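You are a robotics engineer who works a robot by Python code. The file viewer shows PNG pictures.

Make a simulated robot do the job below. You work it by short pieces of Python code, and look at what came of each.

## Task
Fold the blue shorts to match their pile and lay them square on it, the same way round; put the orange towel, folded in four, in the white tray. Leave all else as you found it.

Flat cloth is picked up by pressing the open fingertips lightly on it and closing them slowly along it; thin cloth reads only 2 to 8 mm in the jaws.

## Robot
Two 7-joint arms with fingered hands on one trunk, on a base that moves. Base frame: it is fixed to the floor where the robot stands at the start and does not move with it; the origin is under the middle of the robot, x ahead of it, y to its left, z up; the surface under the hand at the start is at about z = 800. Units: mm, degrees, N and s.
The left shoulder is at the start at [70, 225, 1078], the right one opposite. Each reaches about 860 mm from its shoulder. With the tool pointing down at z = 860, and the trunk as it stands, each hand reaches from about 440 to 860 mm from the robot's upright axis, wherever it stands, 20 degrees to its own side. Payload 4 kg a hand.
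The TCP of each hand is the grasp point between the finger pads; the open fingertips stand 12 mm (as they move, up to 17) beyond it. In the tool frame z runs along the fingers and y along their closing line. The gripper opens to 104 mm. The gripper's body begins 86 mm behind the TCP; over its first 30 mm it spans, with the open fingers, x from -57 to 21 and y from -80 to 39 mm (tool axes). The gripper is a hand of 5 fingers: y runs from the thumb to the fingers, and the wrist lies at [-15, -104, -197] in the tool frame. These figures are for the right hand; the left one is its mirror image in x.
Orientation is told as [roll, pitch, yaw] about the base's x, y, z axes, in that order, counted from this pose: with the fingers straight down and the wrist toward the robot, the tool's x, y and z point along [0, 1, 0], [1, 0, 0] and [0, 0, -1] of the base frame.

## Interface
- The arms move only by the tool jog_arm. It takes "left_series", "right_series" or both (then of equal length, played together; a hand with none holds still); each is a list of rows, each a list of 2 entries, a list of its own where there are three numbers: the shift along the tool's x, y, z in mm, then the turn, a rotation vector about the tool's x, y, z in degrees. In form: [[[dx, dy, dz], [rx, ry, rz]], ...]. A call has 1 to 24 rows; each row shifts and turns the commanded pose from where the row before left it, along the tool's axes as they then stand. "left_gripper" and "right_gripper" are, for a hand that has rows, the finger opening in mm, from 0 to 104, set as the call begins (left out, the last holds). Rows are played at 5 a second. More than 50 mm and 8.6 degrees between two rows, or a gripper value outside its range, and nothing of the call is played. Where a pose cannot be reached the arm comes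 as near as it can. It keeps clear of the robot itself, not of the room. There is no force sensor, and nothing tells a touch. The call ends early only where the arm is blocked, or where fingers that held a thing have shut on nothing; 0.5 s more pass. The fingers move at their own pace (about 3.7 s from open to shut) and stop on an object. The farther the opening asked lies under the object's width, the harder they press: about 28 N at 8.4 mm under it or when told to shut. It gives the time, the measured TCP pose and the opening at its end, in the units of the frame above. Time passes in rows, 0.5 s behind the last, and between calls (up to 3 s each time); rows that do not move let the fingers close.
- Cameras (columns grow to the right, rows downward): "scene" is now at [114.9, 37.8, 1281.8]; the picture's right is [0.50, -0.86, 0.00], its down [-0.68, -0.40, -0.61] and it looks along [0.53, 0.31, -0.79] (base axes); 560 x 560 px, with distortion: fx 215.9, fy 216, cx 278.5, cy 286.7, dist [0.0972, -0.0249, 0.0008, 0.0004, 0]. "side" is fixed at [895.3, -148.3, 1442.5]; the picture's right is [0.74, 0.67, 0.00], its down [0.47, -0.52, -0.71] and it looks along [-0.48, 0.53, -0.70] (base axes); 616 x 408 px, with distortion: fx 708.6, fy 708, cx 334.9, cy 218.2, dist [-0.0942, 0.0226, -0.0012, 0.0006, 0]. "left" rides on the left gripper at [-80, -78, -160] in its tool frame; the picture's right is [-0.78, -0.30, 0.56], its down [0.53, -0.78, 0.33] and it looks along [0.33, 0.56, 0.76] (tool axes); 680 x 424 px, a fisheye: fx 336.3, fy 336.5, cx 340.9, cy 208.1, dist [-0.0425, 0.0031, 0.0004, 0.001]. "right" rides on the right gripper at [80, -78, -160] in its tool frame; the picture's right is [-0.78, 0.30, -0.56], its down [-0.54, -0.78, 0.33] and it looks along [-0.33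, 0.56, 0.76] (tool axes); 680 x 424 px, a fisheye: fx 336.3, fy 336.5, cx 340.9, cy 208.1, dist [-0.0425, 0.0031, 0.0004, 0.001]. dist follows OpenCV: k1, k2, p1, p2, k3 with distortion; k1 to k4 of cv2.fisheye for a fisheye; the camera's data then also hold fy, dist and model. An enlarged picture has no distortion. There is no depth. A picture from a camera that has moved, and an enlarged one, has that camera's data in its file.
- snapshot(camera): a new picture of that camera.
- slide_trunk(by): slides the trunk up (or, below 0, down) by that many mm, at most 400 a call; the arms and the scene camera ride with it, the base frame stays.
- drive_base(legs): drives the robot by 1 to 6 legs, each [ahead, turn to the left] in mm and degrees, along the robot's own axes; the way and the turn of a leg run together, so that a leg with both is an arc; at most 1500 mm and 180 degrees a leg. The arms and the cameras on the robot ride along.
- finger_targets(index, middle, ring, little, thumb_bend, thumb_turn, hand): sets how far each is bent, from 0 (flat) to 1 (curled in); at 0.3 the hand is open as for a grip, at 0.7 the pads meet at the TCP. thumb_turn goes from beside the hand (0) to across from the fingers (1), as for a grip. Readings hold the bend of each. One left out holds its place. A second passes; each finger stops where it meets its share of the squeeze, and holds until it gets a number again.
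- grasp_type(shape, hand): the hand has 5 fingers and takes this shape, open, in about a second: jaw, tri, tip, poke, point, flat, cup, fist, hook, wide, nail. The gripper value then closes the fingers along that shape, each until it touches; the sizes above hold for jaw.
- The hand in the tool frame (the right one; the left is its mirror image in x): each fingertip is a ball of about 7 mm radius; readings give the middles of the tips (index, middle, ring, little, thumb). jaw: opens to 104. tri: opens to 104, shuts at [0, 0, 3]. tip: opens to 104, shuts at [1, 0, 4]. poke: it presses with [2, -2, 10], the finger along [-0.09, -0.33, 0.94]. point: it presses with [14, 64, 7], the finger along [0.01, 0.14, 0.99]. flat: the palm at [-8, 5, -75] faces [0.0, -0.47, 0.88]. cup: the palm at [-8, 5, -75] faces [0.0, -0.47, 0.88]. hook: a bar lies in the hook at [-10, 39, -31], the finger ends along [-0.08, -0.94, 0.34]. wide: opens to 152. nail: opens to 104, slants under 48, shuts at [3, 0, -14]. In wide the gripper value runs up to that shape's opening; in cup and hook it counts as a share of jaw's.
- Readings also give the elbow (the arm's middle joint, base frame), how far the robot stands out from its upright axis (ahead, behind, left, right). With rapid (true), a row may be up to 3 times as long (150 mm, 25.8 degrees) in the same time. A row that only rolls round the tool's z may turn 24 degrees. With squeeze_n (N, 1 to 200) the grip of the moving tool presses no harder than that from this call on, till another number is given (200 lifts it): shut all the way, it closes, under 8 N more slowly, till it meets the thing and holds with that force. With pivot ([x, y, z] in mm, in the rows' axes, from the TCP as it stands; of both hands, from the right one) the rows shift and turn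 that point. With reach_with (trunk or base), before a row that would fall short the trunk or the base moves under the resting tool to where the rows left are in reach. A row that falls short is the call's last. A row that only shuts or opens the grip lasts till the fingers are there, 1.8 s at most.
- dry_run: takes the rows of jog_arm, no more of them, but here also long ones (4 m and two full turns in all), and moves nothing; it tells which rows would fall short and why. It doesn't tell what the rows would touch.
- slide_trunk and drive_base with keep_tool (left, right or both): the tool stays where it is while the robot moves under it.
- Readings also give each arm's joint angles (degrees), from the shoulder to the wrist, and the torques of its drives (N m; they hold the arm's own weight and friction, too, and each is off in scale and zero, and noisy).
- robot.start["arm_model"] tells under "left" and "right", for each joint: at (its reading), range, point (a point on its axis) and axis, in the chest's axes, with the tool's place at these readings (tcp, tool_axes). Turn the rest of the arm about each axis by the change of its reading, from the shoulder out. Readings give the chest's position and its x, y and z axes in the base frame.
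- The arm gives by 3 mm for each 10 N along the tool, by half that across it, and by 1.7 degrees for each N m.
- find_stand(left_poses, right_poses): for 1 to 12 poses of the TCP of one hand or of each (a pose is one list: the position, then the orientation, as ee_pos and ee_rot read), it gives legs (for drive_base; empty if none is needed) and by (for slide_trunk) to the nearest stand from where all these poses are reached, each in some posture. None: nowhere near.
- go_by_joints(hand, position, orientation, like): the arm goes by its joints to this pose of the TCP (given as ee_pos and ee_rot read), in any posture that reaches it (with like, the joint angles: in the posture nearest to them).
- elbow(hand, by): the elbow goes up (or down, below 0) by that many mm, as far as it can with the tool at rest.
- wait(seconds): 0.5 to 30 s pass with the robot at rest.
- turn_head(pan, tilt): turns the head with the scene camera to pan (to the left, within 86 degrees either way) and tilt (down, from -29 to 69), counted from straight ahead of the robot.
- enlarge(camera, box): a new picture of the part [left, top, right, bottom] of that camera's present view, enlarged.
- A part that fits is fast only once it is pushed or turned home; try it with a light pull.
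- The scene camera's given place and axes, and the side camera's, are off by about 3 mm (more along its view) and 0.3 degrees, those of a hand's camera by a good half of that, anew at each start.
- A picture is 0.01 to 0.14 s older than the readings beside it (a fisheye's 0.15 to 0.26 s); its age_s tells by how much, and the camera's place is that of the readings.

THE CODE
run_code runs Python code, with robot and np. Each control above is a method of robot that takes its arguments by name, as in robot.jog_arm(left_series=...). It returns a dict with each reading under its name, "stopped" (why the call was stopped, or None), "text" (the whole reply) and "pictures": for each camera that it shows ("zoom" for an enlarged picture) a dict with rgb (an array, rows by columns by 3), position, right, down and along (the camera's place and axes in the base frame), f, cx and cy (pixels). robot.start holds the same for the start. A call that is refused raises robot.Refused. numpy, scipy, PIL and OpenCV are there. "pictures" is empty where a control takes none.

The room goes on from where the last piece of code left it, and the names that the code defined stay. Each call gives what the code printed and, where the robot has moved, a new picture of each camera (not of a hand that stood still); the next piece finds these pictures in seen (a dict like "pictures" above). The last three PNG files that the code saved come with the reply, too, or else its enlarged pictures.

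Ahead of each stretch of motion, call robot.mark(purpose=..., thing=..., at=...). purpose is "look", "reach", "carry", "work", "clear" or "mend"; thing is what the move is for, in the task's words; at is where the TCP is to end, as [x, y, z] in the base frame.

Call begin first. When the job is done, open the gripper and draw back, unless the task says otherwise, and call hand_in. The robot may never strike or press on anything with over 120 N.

Request:
begin()

```text
The code runs in /workdir/runs/start0.
time_s: 0.0
left_ee_pos: [423.5, 394.0, 972.3]
left_ee_rot: [0.0, 0.0, 0.0]
left_opening: 103.7
left_shape: jaw
left_bend: [0.3, 0.3, 0.3, 0.3, 0.3, 0.97]
left_fingertips: [[-6.5, 58.4, 3.2], [11.5, 59.0, 4.0], [27.9, 60.4, 0.2], [42.9, 57.2, -19.6], [0.1, -59.3, 2.5]]
left_joint angles: [7.7, 73.8, 22.4, 126.8, 74.0, -92.3, 29.4]
left_joint torques: [6.8, 11.65, 6.14, -0.66, -0.33, 0.68, 0.0]
left_elbow: [100.0, 544.0, 996.0]
right_ee_pos: [625.4, -14.9, 956.3]
right_ee_rot: [0.0, 0.0, 0.0]
right_opening: 103.7
right_shape: jaw
right_bend: [0.3, 0.3, 0.3, 0.3, 0.3, 0.97]
right_fingertips: [[5.9, 57.7, 3.1], [-10.8, 59.1, 4.4], [-27.8, 58.9, 0.2], [-42.9, 56.9, -19.1], [0.3, -59.0, 1.8]]
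right_joint angles: [79.0, 12.8, -60.6, 85.6, 42.0, -97.4, 56.7]
right_joint torques: [12.73, 2.09, 7.52, 1.49, -0.51, 0.15, -0.15]
right_elbow: [391.0, -281.0, 1025.0]
trunk travel left (down, up): [-573.0, 367.0]
robot x, y, heading: [3.4, -0.6, 0.0]
stands out: [700.0, 270.0, 620.0, 360.0]
chest position: [0.2, 0.2, 1077.7]
chest axes: [[1.0, 0.0, -0.0002], [0.0, 1.0, -0.0002], [0.0002, 0.0002, 1.0]]
head pan, tilt: [30.1, 52.3]
at 0 s; pictures: scene, right, left, side
```

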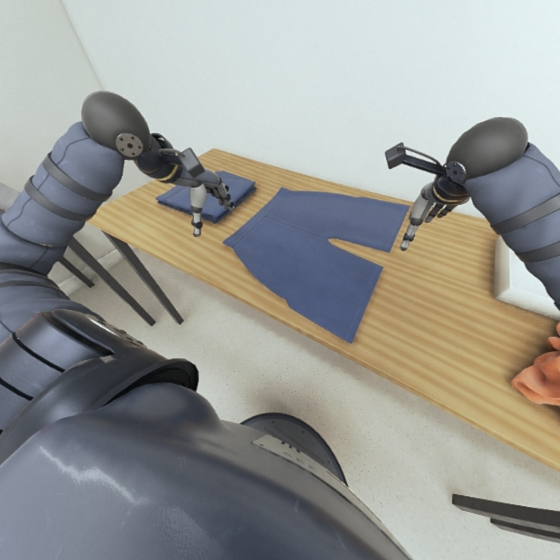

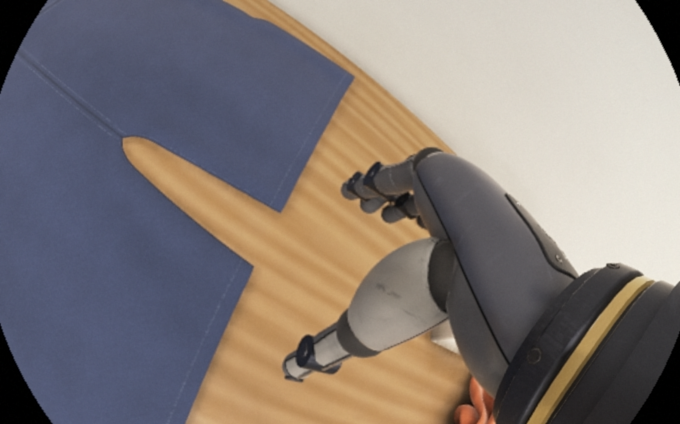

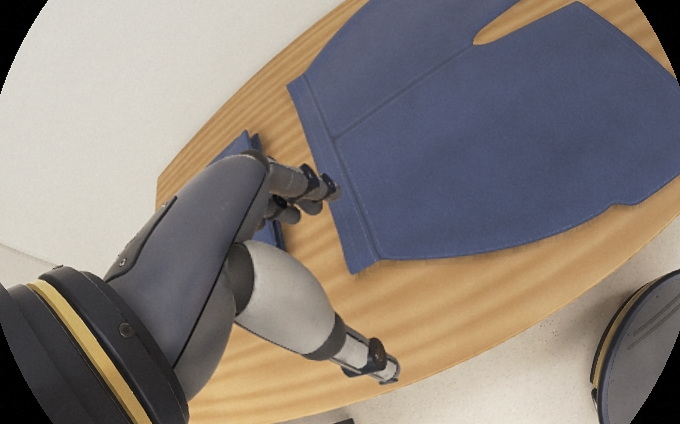

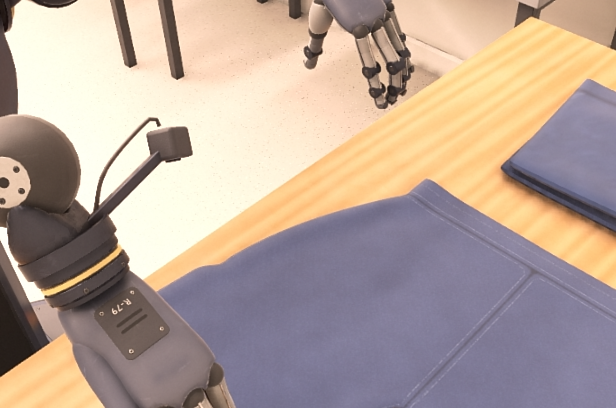

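```python
import numpy as np, cv2, json
from PIL import Image
s=robot.start
print(s.keys())
for k,v in s['pictures'].items():
    print(k,{a:(b if a!='rgb' else b.shape) for a,b in v.items()})
print(s['arm_model'])
print(s['text'])
r1=robot.enlarge(camera='scene',box=[140,140,290,260])
r2=robot.enlarge(camera='side',box=[466,60,616,260])
r3=robot.enlarge(camera='scene',box=[420,220,560,460])
print(r1['text']); print({a:(b if a!='rgb' else b.shape) for a,b in r1['pictures']['zoom'].items()})
```

```text
dict_keys(['stopped', 'text', 'time_s', 'left_ee_pos', 'left_ee_rot', 'left_opening', 'left_shape', 'left_bend', 'left_fingertips', 'left_joint angles', 'left_joint torques', 'left_elbow', 'right_ee_pos', 'right_ee_rot', 'right_opening', 'right_shape', 'right_bend', 'right_fingertips', 'right_joint angles', 'right_joint torques', 'right_elbow', 'trunk travel left (down, up)', 'robot x, y, heading', 'stands out', 'chest position', 'chest axes', 'head pan, tilt', 'pictures', 'arm_model'])
scene {'position': array([ 114.9,   37.8, 1281.8]), 'right': array([ 5.022e-01, -8.647e-01,  1.000e-04]), 'down': array([-0.6842, -0.3974, -0.6115]), 'along': array([ 0.5288,  0.307 , -0.7913]), 'f': 215.9, 'cx': 278.5, 'cy': 286.7, 'fy': 216.0, 'dist': array([ 0.0972, -0.0249,  0.0008,  0.0004,  0.    ]), 'model': 'radial', 'age_s': 0.051, 'rgb': (560, 560, 3)}
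right {'position': array([ 547.9,   65.1, 1116.7]), 'right': array([ 0.2951, -0.7762,  0.5572]), 'down': array([-0.7773, -0.5342, -0.3325]), 'along': array([ 0.5557, -0.335 , -0.7609]), 'f': 336.3, 'cx': 340.9, 'cy': 208.1, 'fy': 336.5, 'dist': array([-0.0425,  0.0031,  0.0004,  0.001 ]), 'model': 'fisheye', 'age_s': 0.226, 'rgb': (424, 680, 3)}
left {'position': array([ 346.5,  314.3, 1132.1]), 'right': array([-0.2962, -0.7759, -0.5569]), 'down': array([-0.7764,  0.5352, -0.3325]), 'along': array([ 0.5562,  0.3339, -0.761 ]), 'f': 336.3, 'cx': 340.9, 'cy': 208.1, 'fy': 336.5, 'dist': array([-0.0425,  0.0031,  0.0004,  0.001 ]), 'model': 'fisheye', 'age_s': 0.166, 'rgb': (424, 680, 3)}
side {'position': array([ 895.3, -148.3, 1442.5]), 'right': array([0.741 , 0.6715, 0.    ]), 'down': array([ 0.4708, -0.5196, -0.713 ]), 'along': array([-0.4787,  0.5283, -0.7012]), 'f': 708.6, 'cx': 334.9, 'cy': 218.2, 'fy': 708.0, 'dist': array([-0.0942,  0.0226, -0.0012,  0.0006,  0.    ]), 'model': 'radial', 'age_s': 0.029, 'rgb': (408, 616, 3)}
{'left': {'at': [7.75, 73.76, 22.37, 126.81, 74.01, -92.3, 29.38], 'range': [[-66.0, 170.0], [-23.0, 147.0], [-147.0, 147.0], [2.0, 144.0], [-164.0, 164.0], [-115.0, 115.0], [-172.0, 172.0]], 'point': [[69.8, 154.8, 0.1], [69.8, 224.8, 0.1], [73.6, 319.9, -27.3], [99.6, 543.8, -81.6], [177.2, 511.8, -25.0], [318.8, 408.5, 92.1], [351.9, 408.5, 48.2]], 'axis': [[0.0, -1.0, -0.0002], [0.9909, 0.0, 0.135], [-0.0378, -0.9601, 0.277], [0.497, -0.2585, -0.8283], [-0.6715, 0.49, -0.5558], [-0.3915, -0.8715, -0.2954], [-0.6017, -0.0005, 0.7987]], 'slides': [False, False, False, False, False, False, False], 'tcp': [423.2, 393.6, -105.1], 'tool_axes': [[-0.0005, 1.0, 0.0002], [1.0, 0.0005, -0.0002], [-0.0002, 0.0002, -1.0]]}, 'right': {'at': [78.95, 12.84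, -60.56, 85.56, 41.99, -97.39, 56.73], 'range': [[-66.0, 170.0], [-23.0, 147.0], [-147.0, 147.0], [2.0, 144.0], [-164.0, 164.0], [-115.0, 115.0], [-172.0, 172.0]], 'point': [[69.8, -155.2, 0.1], [69.8, -225.2, 0.0], [164.6, -247.2, -18.4], [391.3, -281.5, -52.7], [445.4, -205.0, -14.4], [520.7, -30.2, 76.1], [553.8, -30.2, 32.2]], 'axis': [[0.0, -1.0, -0.0002], [-0.1914, 0.0002, -0.9815], [0.957, -0.2222, -0.1867], [0.0595, -0.4793, 0.8756], [0.3572, 0.8293, 0.4297], [0.6679, -0.5484, 0.5032], [0.6015, -0.0004, -0.7989]], 'slides': [False, False, False, False, False, False, False], 'tcp': [625.1, -15.3, -121.2], 'tool_axes': [[0.0, 1.0, -0.0005], [1.0, 0.0, -0.0004], [-0.0004, -0.0005, -1.0]]}}
time_s: 0.0
left_ee_pos: [423.5, 394.0, 972.3]
left_ee_rot: [0.0, 0.0, 0.0]
left_opening: 103.7
left_shape: jaw
left_bend: [0.3, 0.3, 0.3, 0.3, 0.3, 0.97]
left_fingertips: [[-6.5, 58.4, 3.2], [11.5, 59.0, 4.0], [27.9, 60.4, 0.2], [42.9, 57.2, -19.6], [0.1, -59.3, 2.5]]
left_joint angles: [7.7, 73.8, 22.4, 126.8, 74.0, -92.3, 29.4]
left_joint torques: [6.8, 11.65, 6.14, -0.66, -0.33, 0.68, 0.0]
left_elbow: [100.0, 544.0, 996.0]
right_ee_pos: [625.4, -14.9, 956.3]
right_ee_rot: [0.0, 0.0, 0.0]
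right_opening: 103.7
right_shape: jaw
right_bend: [0.3, 0.3, 0.3, 0.3, 0.3, 0.97]
right_fingertips: [[5.9, 57.7, 3.1], [-10.8, 59.1, 4.4], [-27.8, 58.9, 0.2], [-42.9, 56.9, -19.1], [0.3, -59.0, 1.8]]
right_joint angles: [79.0, 12.8, -60.6, 85.6, 42.0, -97.4, 56.7]
right_joint torques: [12.73, 2.09, 7.52, 1.49, -0.51, 0.15, -0.15]
right_elbow: [391.0, -281.0, 1025.0]
trunk travel left (down, up): [-573.0, 367.0]
robot x, y, heading: [3.4, -0.6, 0.0]
stands out: [700.0, 270.0, 620.0, 360.0]
chest position: [0.2, 0.2, 1077.7]
chest axes: [[1.0, 0.0, -0.0002], [0.0, 1.0, -0.0002], [0.0002, 0.0002, 1.0]]
head pan, tilt: [30.1, 52.3]
3.85 times; it has an f, cx and cy of its own
{'position': array([ 114.9,   37.8, 1281.8]), 'right': array([ 5.022e-01, -8.647e-01,  1.000e-04]), 'down': array([-0.6842, -0.3974, -0.6115]), 'along': array([ 0.5288,  0.307 , -0.7913]), 'f': 831.7, 'cx': 515.8, 'cy': 602.5, 'age_s': 0.051, 'rgb': (560, 560, 3)}
at 0 s; pictures: 002_zoom.png, 003_zoom.png, 004_zoom.png
```

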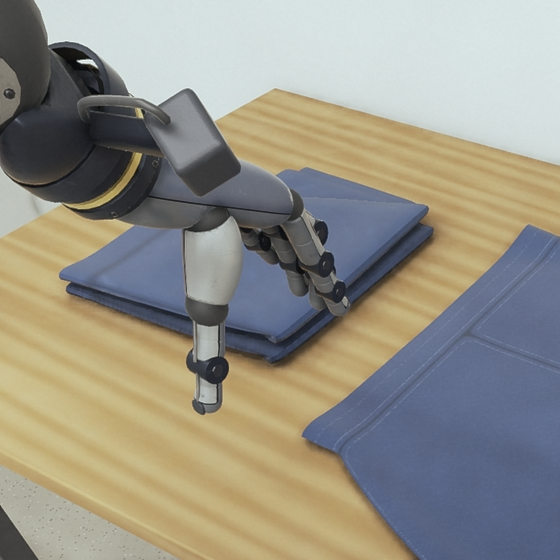

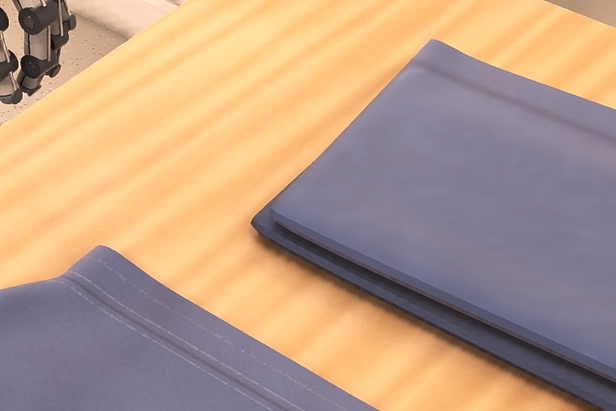

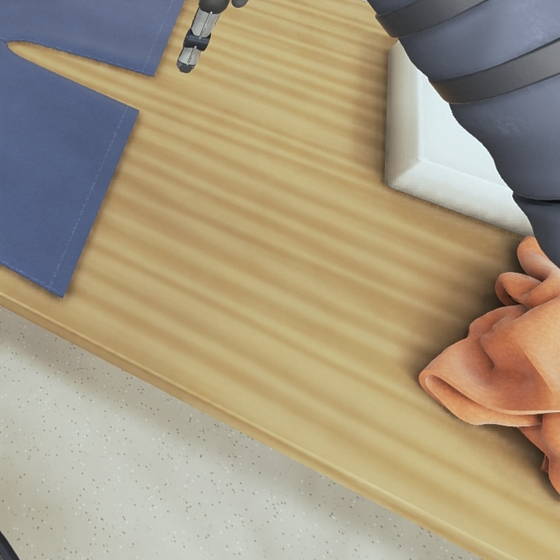

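```python
from scipy.spatial.transform import Rotation as Rot
def proj(c,P):
    P=np.asarray(P,float); sh=P.shape[:-1]; P=P.reshape(-1,3)
    d=P-np.asarray(c['position'])
    X=d@np.asarray(c['right']);Y=d@np.asarray(c['down']);Z=d@np.asarray(c['along'])
    m=c.get('model'); fy=c.get('fy',c['f'])
    if m=='fisheye':
        r=np.hypot(X,Y); th=np.arctan2(r,Z); k=c['dist']
        td=th*(1+k[0]*th**2+k[1]*th**4+k[2]*th**6+k[3]*th**8)
        x=X/np.maximum(r,1e-9)*td; y=Y/np.maximum(r,1e-9)*td
        bad=th>1.4
    else:
        bad=Z<=1
        Zs=np.where(bad,1,Z); x=X/Zs;y=Y/Zs
        if m=='radial':
            k=c['dist']; r2=x*x+y*y
            bad|= r2>(3.2 if c['f']<300 else 1.0)
            f=1+k[0]*r2+k[1]*r2**2+k[4]*r2**3
            x,y=x*f+2*k[2]*x*y+k[3]*(r2+2*x*x), y*f+k[2]*(r2+2*y*y)+2*k[3]*x*y
    u=c['f']*x+c['cx']; v=fy*y+c['cy']
    u=np.where(bad,-1e4,u);v=np.where(bad,-1e4,v)
    return np.stack([u,v],-1).reshape(sh+(2,))
def ray(c,uv):
    m=c.get('model'); fy=c.get('fy',c['f'])
    xd=(uv[0]-c['cx'])/c['f']; yd=(uv[1]-c['cy'])/fy
    if m=='fisheye':
        td=np.hypot(xd,yd); th=td;k=c['dist']
        for i in range(30): th=td/(1+k[0]*th**2+k[1]*th**4+k[2]*th**6+k[3]*th**8)
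        v=np.array([xd/td*np.sin(th),yd/td*np.sin(th),np.cos(th)])
    else:
        x,y=xd,yd
        if m=='radial':
            k=c['dist']
            for i in range(60):
                r2=x*x+y*y; f=1+k[0]*r2+k[1]*r2**2+k[4]*r2**3
                x,y=(xd-2*k[2]*x*y-k[3]*(r2+2*x*x))/f,(yd-k[2]*(r2+2*y*y)-2*k[3]*x*y)/f
        v=np.array([x,y,1.])
    d=v[0]*np.asarray(c['right'])+v[1]*np.asarray(c['down'])+v[2]*np.asarray(c['along'])
    return d/np.linalg.norm(d)
def hit(c,uv,z=800):
    d=ray(c,uv);p=np.asarray(c['position']); return p+d*(z-p[2])/d[2]
def tri(*obs):
    A=np.zeros((3,3));b=np.zeros(3)
    for c,uv in obs:
        d=ray(c,uv);M=np.eye(3)-np.outer(d,d);A+=M;b+=M@np.asarray(c['position'])
    P=np.linalg.solve(A,b)
    return P.round(1),[float(np.linalg.norm(np.cross(P-c['position'],ray(c,uv))).round(1)) for c,uv in obs]
def ortho(c,xr=(250,950),yr=(-800,900),z=800,s=0.6,grid=100,name=None,pts=None):
    # up = +x, left=+y
    W=int((yr[1]-yr[0])*s);H=int((xr[1]-xr[0])*s)
    yy=yr[1]-(np.arange(W))/s; xx=xr[1]-(np.arange(H))/s
    Y,X=np.meshgrid(yy,xx)
    uv=proj(c,np.stack([X,Y,np.full_like(X,z)],-1)).astype(np.float32)
    im=cv2.remap(np.ascontiguousarray(c['rgb']),uv[...,0],uv[...,1],cv2.INTER_CUBIC)
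    if grid:
        ov=im.copy()
        for x in range(int(np.ceil(xr[0]/grid)*grid),int(xr[1])+1,grid):
            r=int(round((xr[1]-x)*s)); cv2.line(ov,(0,r),(W,r),(255,255,255),1)
        for y in range(int(np.ceil(yr[0]/grid)*grid),int(yr[1])+1,grid):
            r=int(round((yr[1]-y)*s)); cv2.line(ov,(r,0),(r,H),(255,255,255),1)
        im=cv2.addWeighted(ov,0.3,im,0.7,0)
        for x in range(int(np.ceil(xr[0]/grid)*grid),int(xr[1])+1,grid):
            r=int(round((xr[1]-x)*s)); cv2.putText(im,str(x),(2,r-2),0,0.38,(255,0,0),1)
        for y in range(int(np.ceil(yr[0]/grid)*grid),int(yr[1])+1,grid):
            r=int(round((yr[1]-y)*s)); cv2.putText(im,str(y),(r+2,11),0,0.38,(255,0,0),1)
    if pts is not None:
        for p in pts: cv2.circle(im,(int(round((yr[1]-p[1])*s)),int(round((xr[1]-p[0])*s))),3,(0,255,0),-1)
    if name: Image.fromarray(im).save(name)
    return im
P0=s['pictures']
ortho(P0['scene'],name='o1.png',xr=(200,1050),yr=(-800,1100))
ortho(P0['left'],name='o2.png',xr=(200,1050),yr=(-300,1100),s=0.8)
ortho(P0['right'],name='o3.png',xr=(200,1050),yr=(-800,600),s=0.8)
```

```text
at 0 s; pictures: o1.png, o2.png, o3.png
```

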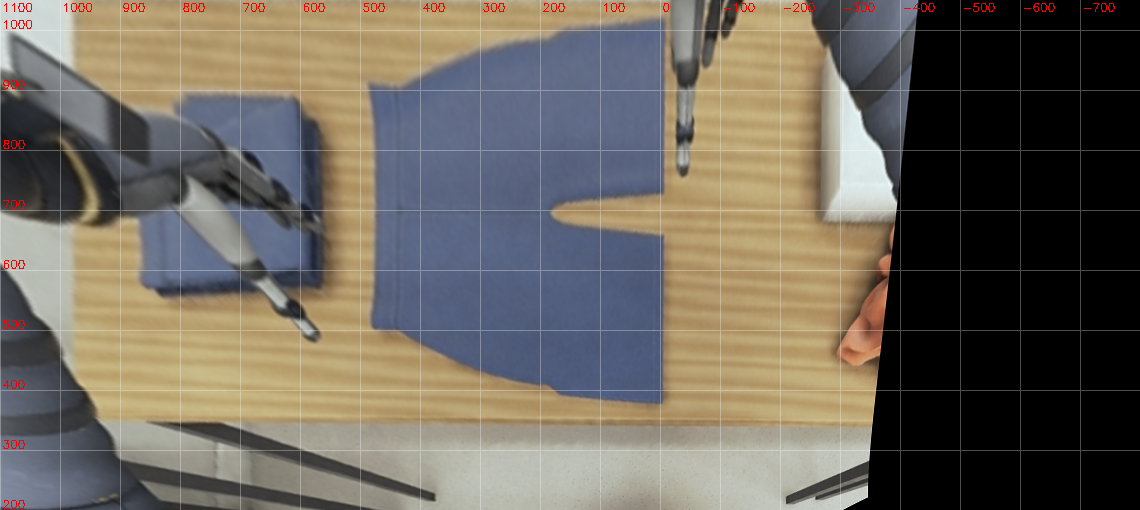

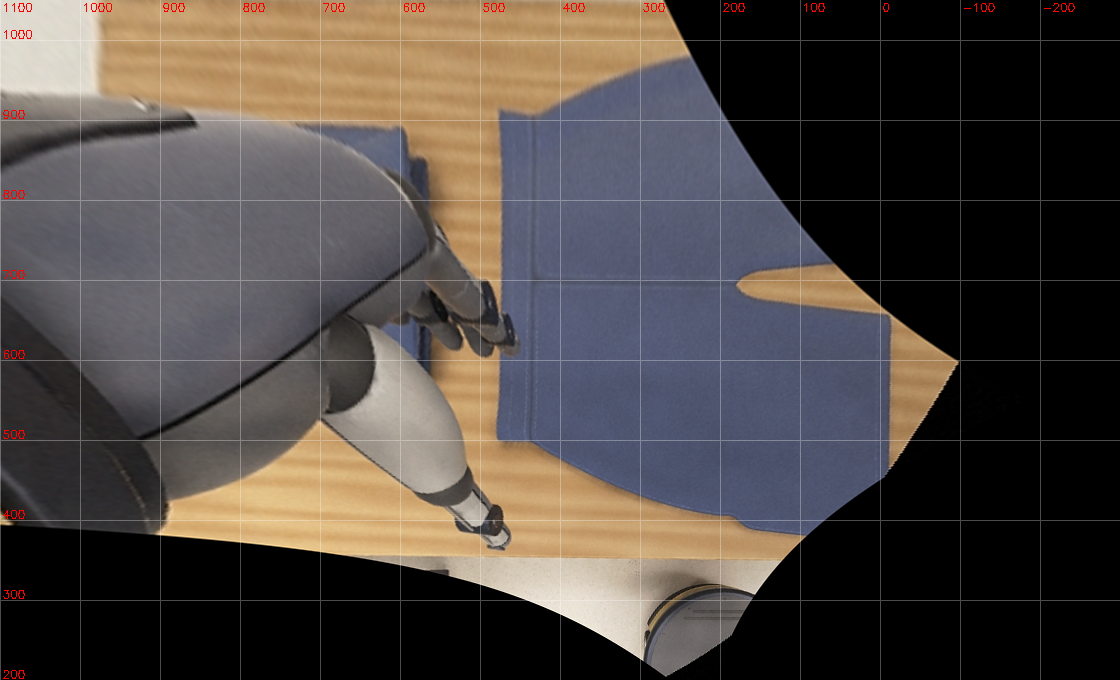

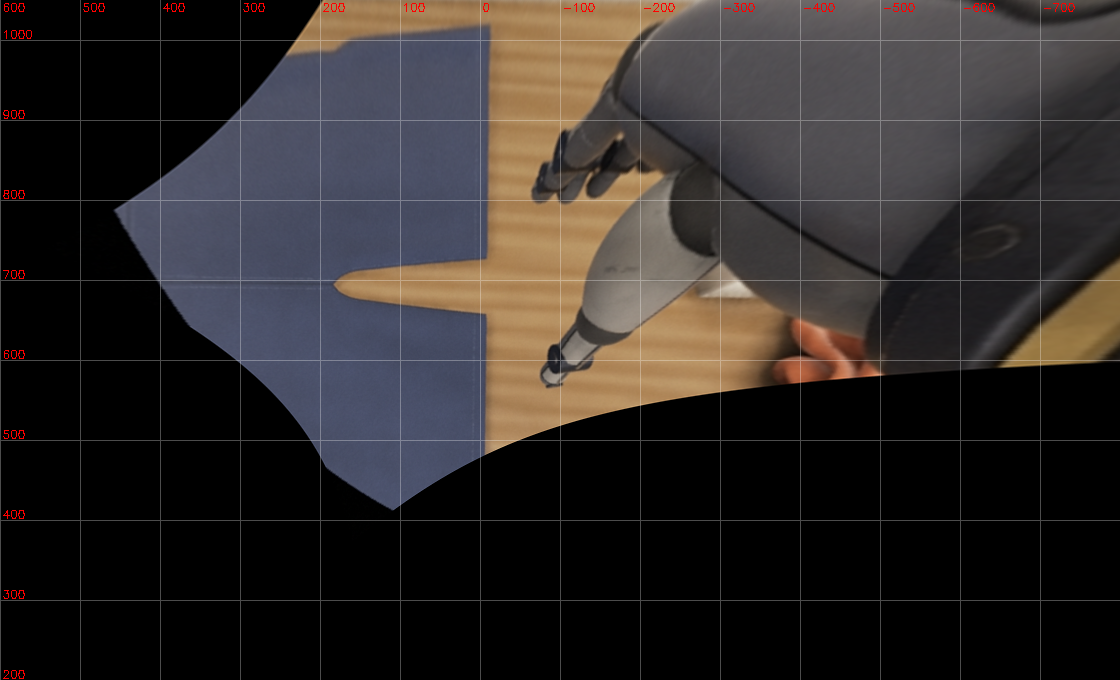

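```python
def zoom(cam,box,name=None):
    r=robot.enlarge(camera=cam,box=box); z=r['pictures']['zoom']
    if name: Image.fromarray(z['rgb']).save(name)
    return z
za=zoom('scene',[200,160,270,230],'za.png')
zb=zoom('scene',[150,165,225,235],'zb.png')
zc=zoom('left',[200,110,340,270],'zc.png')
```

```text
at 0 s; pictures: za.png, zb.png, zc.png
```

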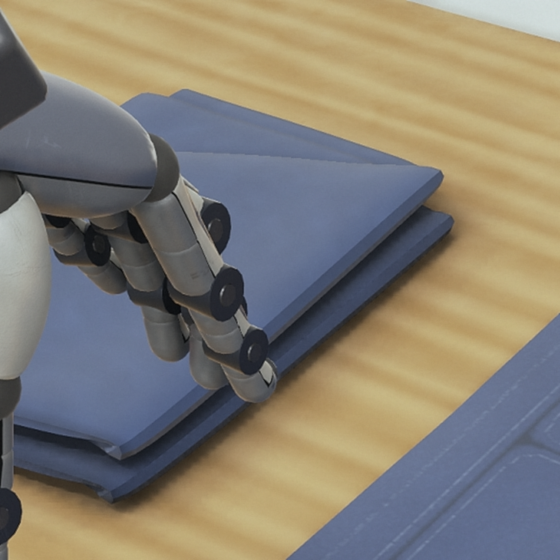

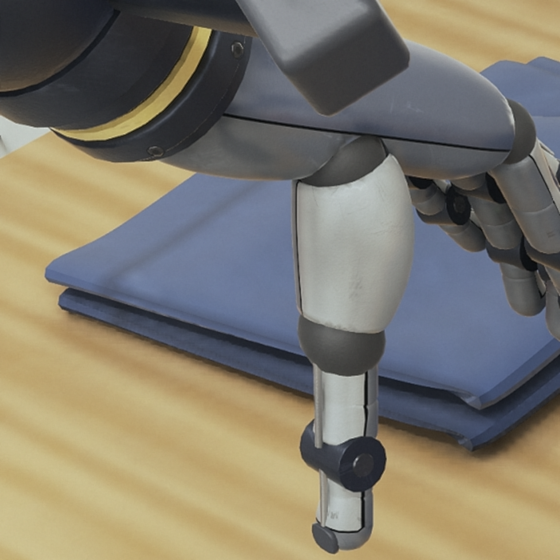

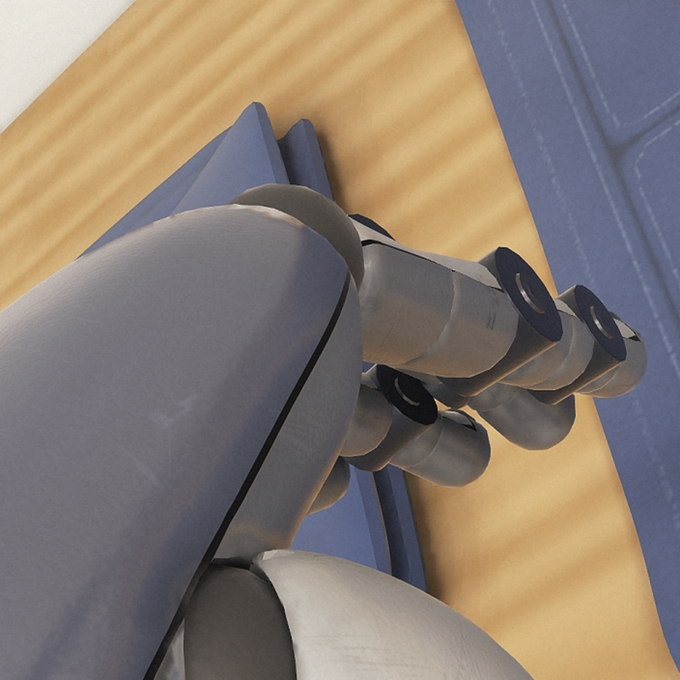

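```python
robot.mark(purpose='look',thing='orange towel and white tray',at=[625,-15,956])
r=robot.turn_head(pan=-45,tilt=48)
print(r['text'])
c=r['pictures']['scene'] if 'scene' in r['pictures'] else robot.snapshot(camera='scene')['pictures']['scene']
S1=c
ortho(c,name='o1.png',xr=(-300,1150),yr=(-1300,400),s=0.6)
```

```text
time_s: 1.9
left_ee_pos: [423.5, 394.0, 972.3]
left_ee_rot: [0.0, 0.0, 0.0]
left_opening: 103.7
left_shape: jaw
left_bend: [0.3, 0.3, 0.3, 0.3, 0.3, 0.97]
left_fingertips: [[-6.5, 58.4, 3.2], [11.5, 59.0, 4.0], [27.9, 60.4, 0.2], [42.9, 57.2, -19.6], [0.1, -59.3, 2.5]]
left_joint angles: [7.7, 73.8, 22.4, 126.8, 74.0, -92.3, 29.4]
left_joint torques: [6.86, 11.58, 6.09, -0.68, -0.33, 0.7, 0.02]
left_elbow: [100.0, 544.0, 996.0]
right_ee_pos: [625.3, -14.9, 956.3]
right_ee_rot: [0.0, 0.0, 0.0]
right_opening: 103.7
right_shape: jaw
right_bend: [0.3, 0.3, 0.3, 0.3, 0.3, 0.97]
right_fingertips: [[5.9, 57.7, 3.1], [-10.8, 59.1, 4.4], [-27.8, 58.9, 0.2], [-42.9, 56.9, -19.1], [0.3, -59.0, 1.8]]
right_joint angles: [79.0, 12.8, -60.6, 85.6, 42.0, -97.4, 56.7]
right_joint torques: [12.74, 2.46, 7.67, 0.92, -0.47, 0.14, -0.17]
right_elbow: [391.0, -281.0, 1025.0]
trunk travel left (down, up): [-573.0, 367.0]
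robot x, y, heading: [3.4, -0.6, 0.0]
stands out: [700.0, 270.0, 620.0, 360.0]
chest position: [0.2, 0.2, 1077.7]
chest axes: [[1.0, 0.0, -0.0001], [0.0, 1.0, -0.0002], [0.0001, 0.0002, 1.0]]
head pan, tilt: [-45.1, 48.0]
at 2 s; pictures: scene, side, o1.png
```

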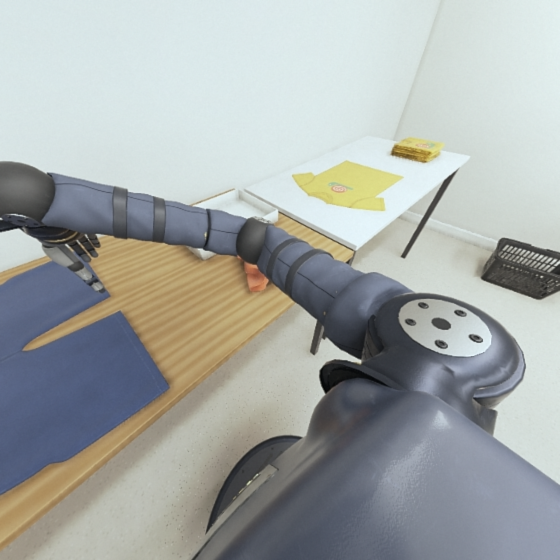

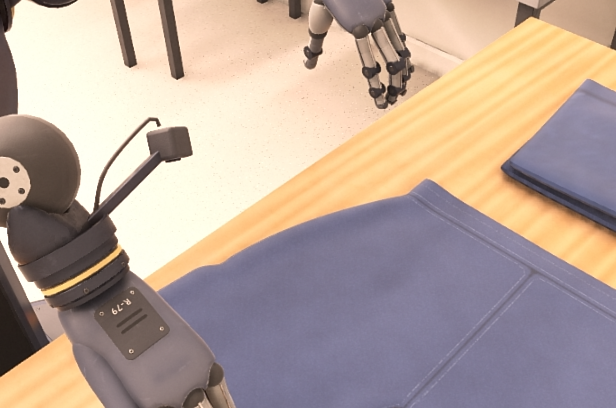

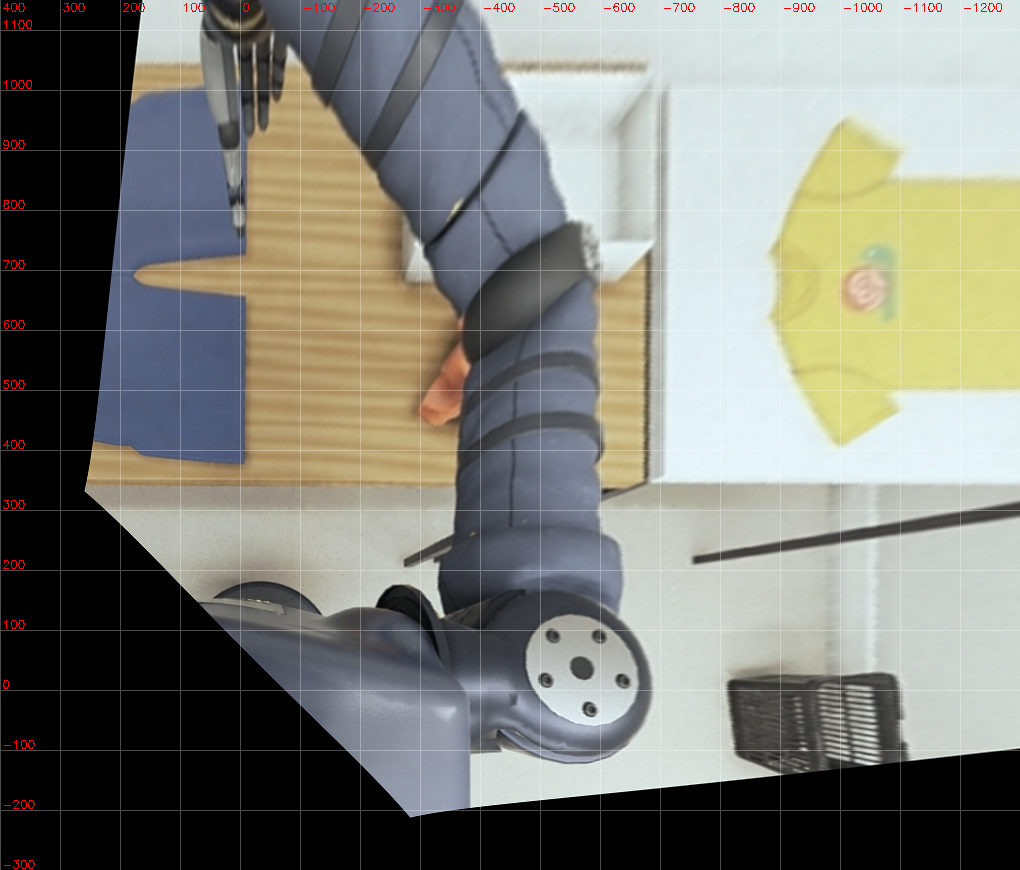

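```python
AM=s['arm_model']
R0=np.array([[0,1,0],[1,0,0],[0,0,-1.]]).T
def rpy2R(r): return Rot.from_euler('xyz',r,degrees=True).as_matrix()@R0
def R2rpy(R): return Rot.from_matrix(R@R0.T).as_euler('xyz',degrees=True)
def fk(h,q,full=False):
    m=AM[h];R=np.eye(3);t=np.zeros(3);pts=[]
    for i in range(7):
        a=np.array(m['axis'][i]);a/=np.linalg.norm(a);p=np.array(m['point'][i])
        pts.append(R@p+t)
        Ri=Rot.from_rotvec(a*np.radians(q[i]-m['at'][i])).as_matrix()
        t=R@(p-Ri@p)+t;R=R@Ri
    P=R@np.array(m['tcp'])+t;Rt=R@np.array(m['tool_axes']).T
    return (P,Rt,pts) if full else (P,Rt)
for h in ['left','right']:
    p=np.array(AM[h]['point']); print(h,np.linalg.norm(p[3]-p[1]),np.linalg.norm(p[5]-p[3]))
# triangulate
print('crotch',tri((P0['scene'],(328,239.5)),(P0['left'],(472,41)),(P0['right'],(122,141))))
print('waist near',tri((P0['scene'],(223,241.5)),(P0['left'],(352,275)),(P0['side'],(428,178))))
print('hem inner near',tri((P0['scene'],(383,267)),(P0['left'],(577,1)),(P0['right'],(254,266))))
print('hem far outer',tri((P0['scene'],(409,206)),(P0['right'],(354,76))))
print('hem far inner',tri((P0['scene'],(390,252)),(P0['right'],(280,212))))
print('waist far',tri((P0['scene'],(282,187)),(P0['left'],(287,86))))
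for uv in [(18,80),(14,130),(5,20)]:
    d=ray(P0['side'],uv); print([ (P0['side']['position']+d*t).round() for t in (900,1000,1100,1200)])
z1=zoom('left',[520,220,680,424],'za.png')
z2=zoom('scene',[170,400,370,560],'zb.png')
z3=zoom('scene',[170,170,370,320],'zc.png')
```

```text
left 330.64169428552106 310.687012924583
right 330.6194640368289 310.62113579085377
crotch (array([690.1, 180.2, 805.6]), [2.1, 2.9, 0.9])
waist near (array([500.9, 475.1, 804.8]), [3.0, 3.5, 0.8])
hem inner near (array([655.2,  -7.2, 802. ]), [1.4, 2.3, 2.2])
hem far outer (array([1011.7,   -8.2,  803.3]), [2.5, 2.5])
hem far inner (array([725.8,  -7.2, 803.8]), [0.5, 0.5])
waist far (array([884.8, 468.4, 813.7]), [0.8, 0.8])
[array([161., 113., 992.]), array([ 80., 142., 942.]), array([ -2., 171., 892.]), array([-84., 200., 842.])]
[array([180.,  82., 947.]), array([101., 107., 892.]), array([ 21., 133., 837.]), array([-58., 159., 782.])]
[array([ 134.,  132., 1052.]), array([  49.,  163., 1009.]), array([-35., 194., 966.]), array([-120.,  225.,  922.])]
at 2 s; pictures: za.png, zb.png, zc.png
```

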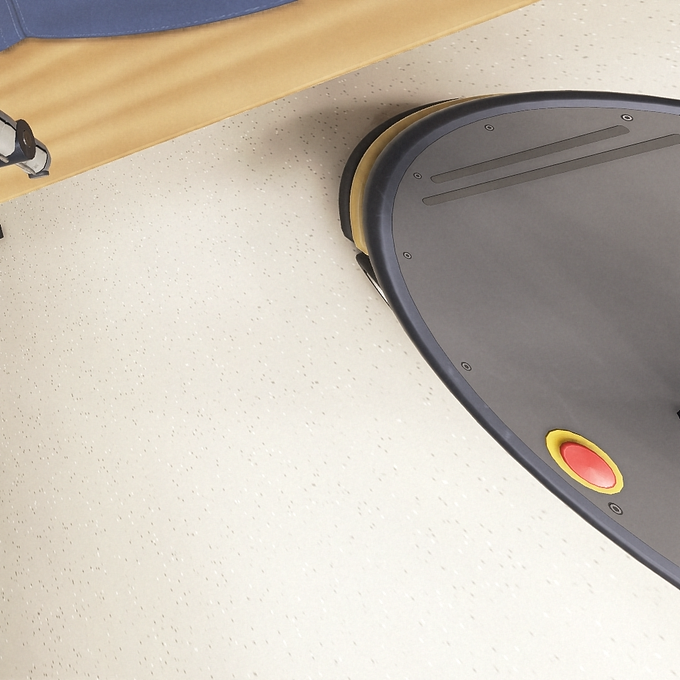

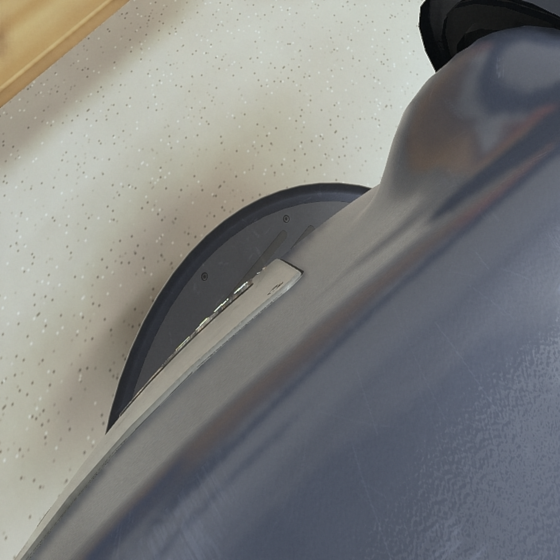

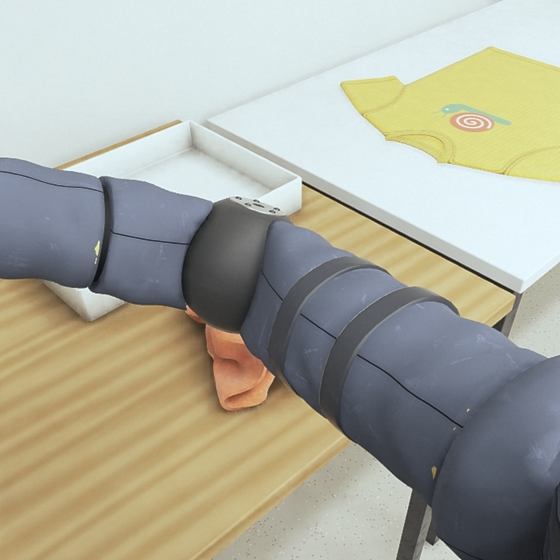

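```python
for uv in [(130,65),(178,77),(295,15)]: print('side floor',hit(P0['side'],uv,0).round())
for uv in [(152,323),(181,321),(90,286),(455,500),(492,520)]: print('scene floor',hit(P0['scene'],uv,0).round())
for uv in [(313,352),(404,256),(480,278)]: print('S1 floor',hit(S1,uv,0).round())
from scipy.optimize import least_squares
def ik(h,P,R,base=(0,0,0),cz=1077.7,q0=None,tries=1):
    Rb=Rot.from_euler('z',base[2],degrees=True).as_matrix()
    Pc=Rb.T@(np.array(P,float)-np.array([base[0],base[1],cz]));Rc=Rb.T@R
    rg=np.array(AM[h]['range']);best=None
    q0=np.array(AM[h]['at'] if q0 is None else q0,float)
    rs=np.random.RandomState(0)
    for t in range(tries):
        qi=np.clip(q0+(rs.randn(7)*35 if t else 0),rg[:,0]+3,rg[:,1]-3)
        def f(q):
            p,r=fk(h,q);return np.r_[p-Pc,Rot.from_matrix(r@Rc.T).as_rotvec()*300,(q-qi)*0.003]
        o=least_squares(f,qi,bounds=(rg[:,0]+2,rg[:,1]-2),max_nfev=60)
        e=np.linalg.norm(o.fun[:6])
        if best is None or e<best[0]: best=(e,o.x)
        if e<0.5:break
    return best
for bx in (120,160,200):
  for pitch in (0,-15,-30):
    out=[]
    for h,P in (('right',(990,25,825)),('left',(890,450,825))):
        e,q=ik(h,P,rpy2R([0,pitch,0]),(bx,250,0),cz=1050,q0=[60,20,-40,60,30,-70,40]); out.append(round(e,1))
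    print(bx,pitch,out)
print(rpy2R([0,-30,0])[:,2])
for bx in (-50,0,60,120):
    out=[]
    for h,P in (('right',(415,20,812)),('left',(535,450,812))):
        e,q=ik(h,P,rpy2R([0,0,0]),(bx,250,0),q0=AM['left']['at'],tries=4); out.append((round(e,1),q.round()))
    print(bx,out)
```

```text
side floor [-1218.  1030.     0.]
side floor [-1015.  1100.     0.]
side floor [-1018.  1717.     0.]
scene floor [ 305. 1094.    0.]
scene floor [404. 946.   0.]
scene floor [ 302. 1702.    0.]
scene floor [ 387. -631.    0.]
scene floor [ 399. -757.    0.]
S1 floor [ 385. -641.    0.]
S1 floor [  395. -1928.     0.]
S1 floor [ -127. -2059.     0.]
120 0 [np.float64(46.8), np.float64(0.0)]
120 -15 [np.float64(9.0), np.float64(0.0)]
120 -30 [np.float64(0.0), np.float64(0.0)]
160 0 [np.float64(12.8), np.float64(0.0)]
160 -15 [np.float64(0.0), np.float64(0.0)]
160 -30 [np.float64(0.0), np.float64(0.0)]
200 0 [np.float64(0.0), np.float64(0.0)]
200 -15 [np.float64(0.0), np.float64(0.0)]
200 -30 [np.float64(0.0), np.float64(0.0)]
[ 0.5        0.        -0.8660254]
-50 [(np.float64(0.0), array([ 28.,  52., -33., 132.,  35., -90.,  50.])), (np.float64(0.0), array([ 40.,  32., -34., 106.,  29., -90.,  37.]))]
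0 [(np.float64(0.0), array([ 23.,  58., -32., 141.,  34., -90.,  57.])), (np.float64(0.0), array([ 34.,  35., -31., 117.,  28., -94.,  40.]))]
60 [(np.float64(46.3), array([ 45.,  71., -59., 142.,  41., -79.,  69.])), (np.float64(0.0), array([ 33.,  45., -37., 130.,  31., -94.,  51.]))]
120 [(np.float64(94.8), array([ 28.,  73., -44., 142.,  45., -76.,  63.])), (np.float64(0.0), array([ 31.,  53., -41., 141.,  32., -95.,  61.]))]
at 2 s; pictures: none, as the robot has not moved
```

```python
def show(r,keys=('time_s','left_ee_pos','left_ee_rot','left_opening','right_ee_pos','right_ee_rot','right_opening','robot x, y, heading','chest position','stopped')):
    global LAST
    LAST=r
    print({k:(np.round(r[k],1).tolist() if isinstance(r.get(k),(list,np.ndarray)) else r.get(k)) for k in keys})
for h,P in (('right',(410,20,812)),('left',(535,450,812))):
    e,q=ik(h,P,rpy2R([0,0,0]),(0,300,0),q0=AM['left']['at'],tries=4); print(h,round(e,1),q.round())
e,q=ik('right',(990,25,825),rpy2R([0,0,-10]),(185,300,0),cz=1050,q0=[60,20,-40,60,30,-70,40]);print(e,q.round())
robot.mark(purpose='reach',thing='blue shorts',at=[410,20,812])
r=robot.drive_base(legs=[[0,90],[300,0],[0,-90]]); show(r)
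r=robot.turn_head(pan=10,tilt=45); show(r)
```

```text
right 0.0 [  5.  61. -11. 140.  39. -84.  47.]
left 0.0 [ 36.  27. -35. 116.  22. -99.  42.]
0.0014054803393077425 [ 78.  13. -40.  27.  32. -62.  17.]
{'time_s': 11.7, 'left_ee_pos': [417.1, 689.9, 972.0], 'left_ee_rot': [0.0, 0.0, -0.1], 'left_opening': 103.7, 'right_ee_pos': [618.3, 280.0, 956.1], 'right_ee_rot': [-0.1, 0.0, -0.2], 'right_opening': 103.7, 'robot x, y, heading': [-8.7, 295.6, -0.4], 'chest position': [-7.3, 297.0, 1077.6], 'stopped': None}
{'time_s': 13.3, 'left_ee_pos': [416.7, 690.2, 972.1], 'left_ee_rot': [0.0, 0.0, -0.1], 'left_opening': 103.7, 'right_ee_pos': [618.2, 280.4, 956.0], 'right_ee_rot': [-0.1, 0.0, -0.1], 'right_opening': 103.7, 'robot x, y, heading': [-8.7, 295.6, -0.3], 'chest position': [-7.3, 296.9, 1077.6], 'stopped': None}
at 13 s; pictures: scene, right, left, side
```

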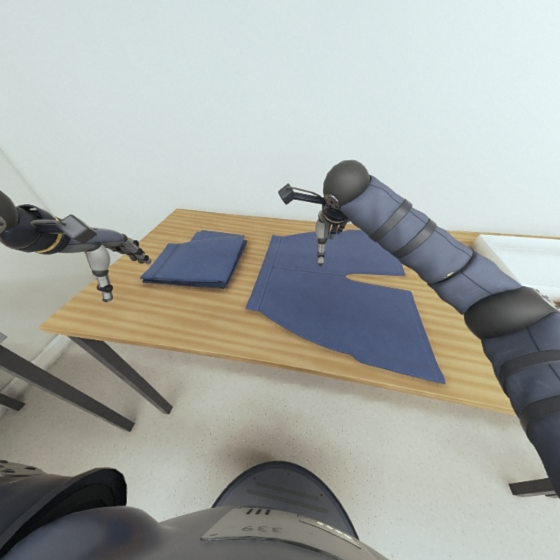

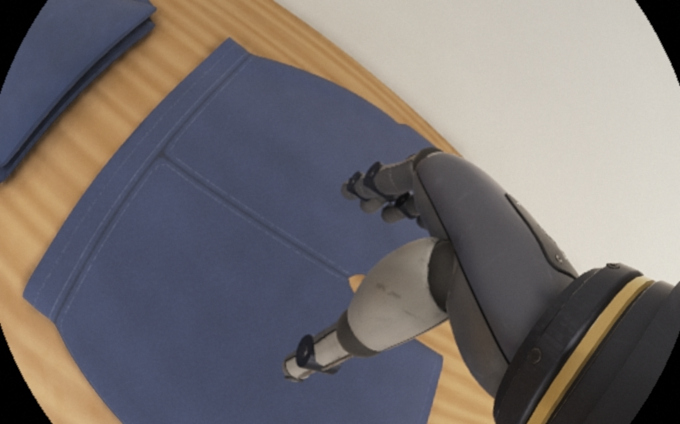

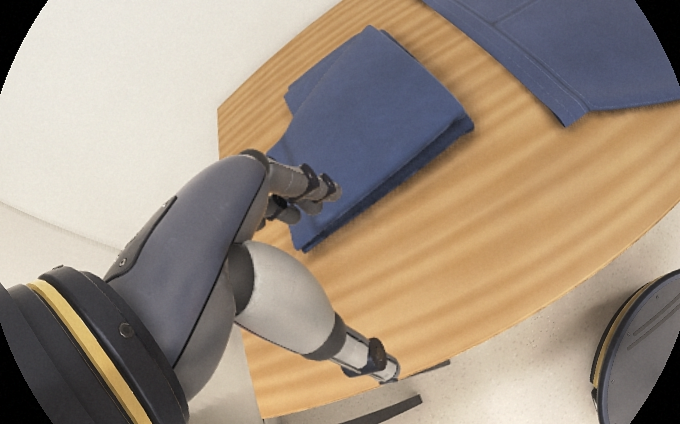

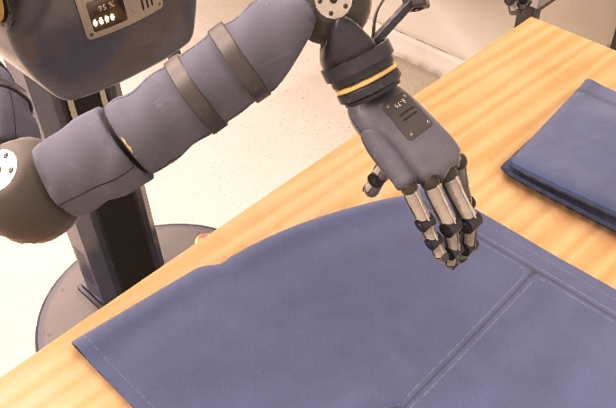

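```python
P1=dict(seen)
zs=zoom('scene',[135,205,255,305],'za.png')
zl=zoom('left',[260,15,490,260],'zb.png')
a=ortho(P1['left'],xr=(500,950),yr=(500,900),z=835,s=1.5,grid=50)
b=ortho(zs,xr=(500,950),yr=(500,900),z=835,s=1.5,grid=50)
Image.fromarray(np.hstack([a,b])).save('o1.png')
```

```text
at 13 s; pictures: za.png, zb.png, o1.png
```

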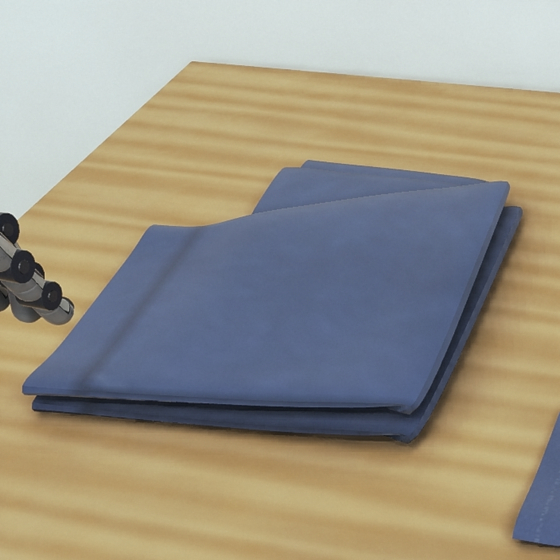

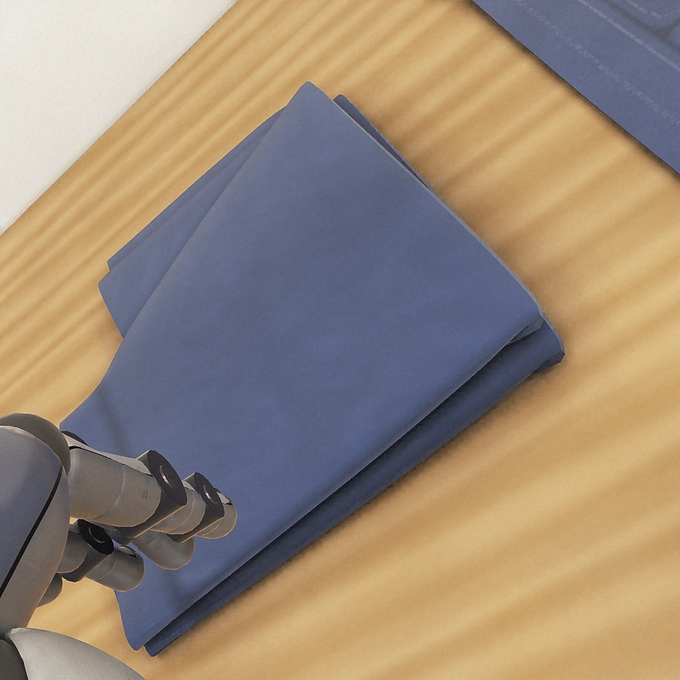

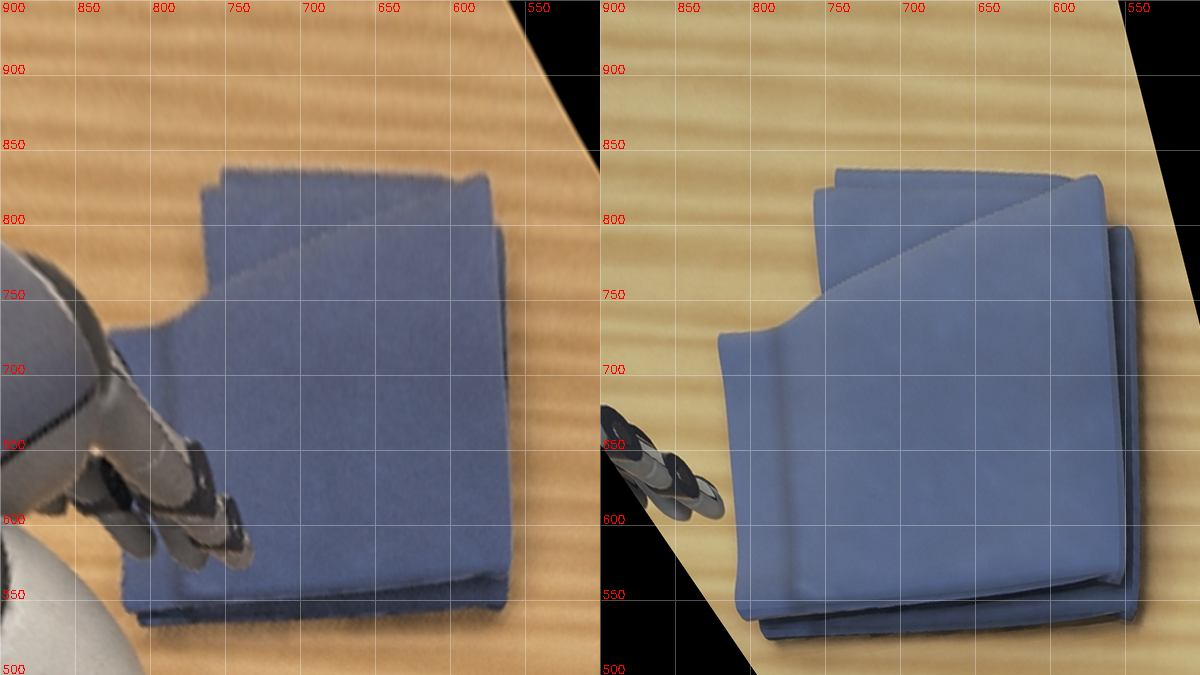

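```python
print('waist near',tri((zs,(23,388)),(zl,(133,648))))
print('waist far',tri((zs,(151,226)),(zl,(61,424))))
print('fold far',tri((zs,(506,183)),(zl,(308,83))))
print('fold near',tri((zs,(412,404)),(zl,(540,314))))
print('hem far top',tri((zs,(285,168)),(zl,(99,283))))
print('hem far 2',tri((zs,(305,161)),(zl,(108,261))))
print('low near',tri((zs,(412,441)),(zl,(564,356))))
print('low waist near',tri((zs,(34,408)),(zl,(152,656))))
print('low fold far',tri((zs,(520,208)),(zl,(341,95))))
# shorts with side cam
sd=P1['side']
print('hem near outer',tri((sd,(72,342)),(P0['scene'],(352,343)),(P1['scene'],(445,383))))
print('waist near',tri((P1['right'],(22,298)),(P1['left'],(567,127)),(P0['side'],(428,178)),(P0['left'],(352,275))))
print('waist far',tri((P1['right'],(230,37)),(P0['left'],(287,86))))
print('centre waistband',tri((P1['right'],(162,153)),(P0['left'],(333,139)),(sd,(534,270))))
zt=zoom('side',[0,0,300,400],'za.png')
a=ortho(sd,xr=(300,1050),yr=(-100,600),z=803,s=0.8,grid=50)
b=ortho(P1['right'],xr=(300,1050),yr=(-100,600),z=803,s=0.8,grid=50)
Image.fromarray(np.hstack([a,b])).save('o1.png')
ortho(P1['scene'],xr=(300,1080),yr=(-500,1000),z=803,s=0.8,grid=50,name='o2.png');
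```

```text
waist near (array([558.4, 829.8, 814.4]), [1.8, 1.8])
waist far (array([742.5, 834.9, 822.6]), [0.5, 0.5])
fold far (array([844.5, 574.4, 825.9]), [0.3, 0.3])
fold near (array([576.8, 559.7, 826.2]), [1.1, 1.1])
hem far top (array([851. , 773.7, 816.4]), [0.3, 0.3])
hem far 2 (array([860.5, 759. , 819.1]), [0.2, 0.2])
low near (array([565.6, 559.9, 803.5]), [1.1, 1.1])
low waist near (array([559.6, 831.9, 794.4]), [1.8, 1.8])
low fold far (array([834.7, 561.5, 809.5]), [0.4, 0.4])
hem near outer (array([377.6,  -5.5, 805. ]), [2.8, 1.0, 2.1])
waist near (array([497.5, 474.2, 805.2]), [1.6, 3.3, 4.2, 0.9])
waist far (array([911.3, 475.5, 797.1]), [0.6, 0.6])
centre waistband (array([697.4, 430.1, 803.5]), [1.1, 0.8, 1.7])
at 13 s; pictures: za.png, o1.png, o2.png
```

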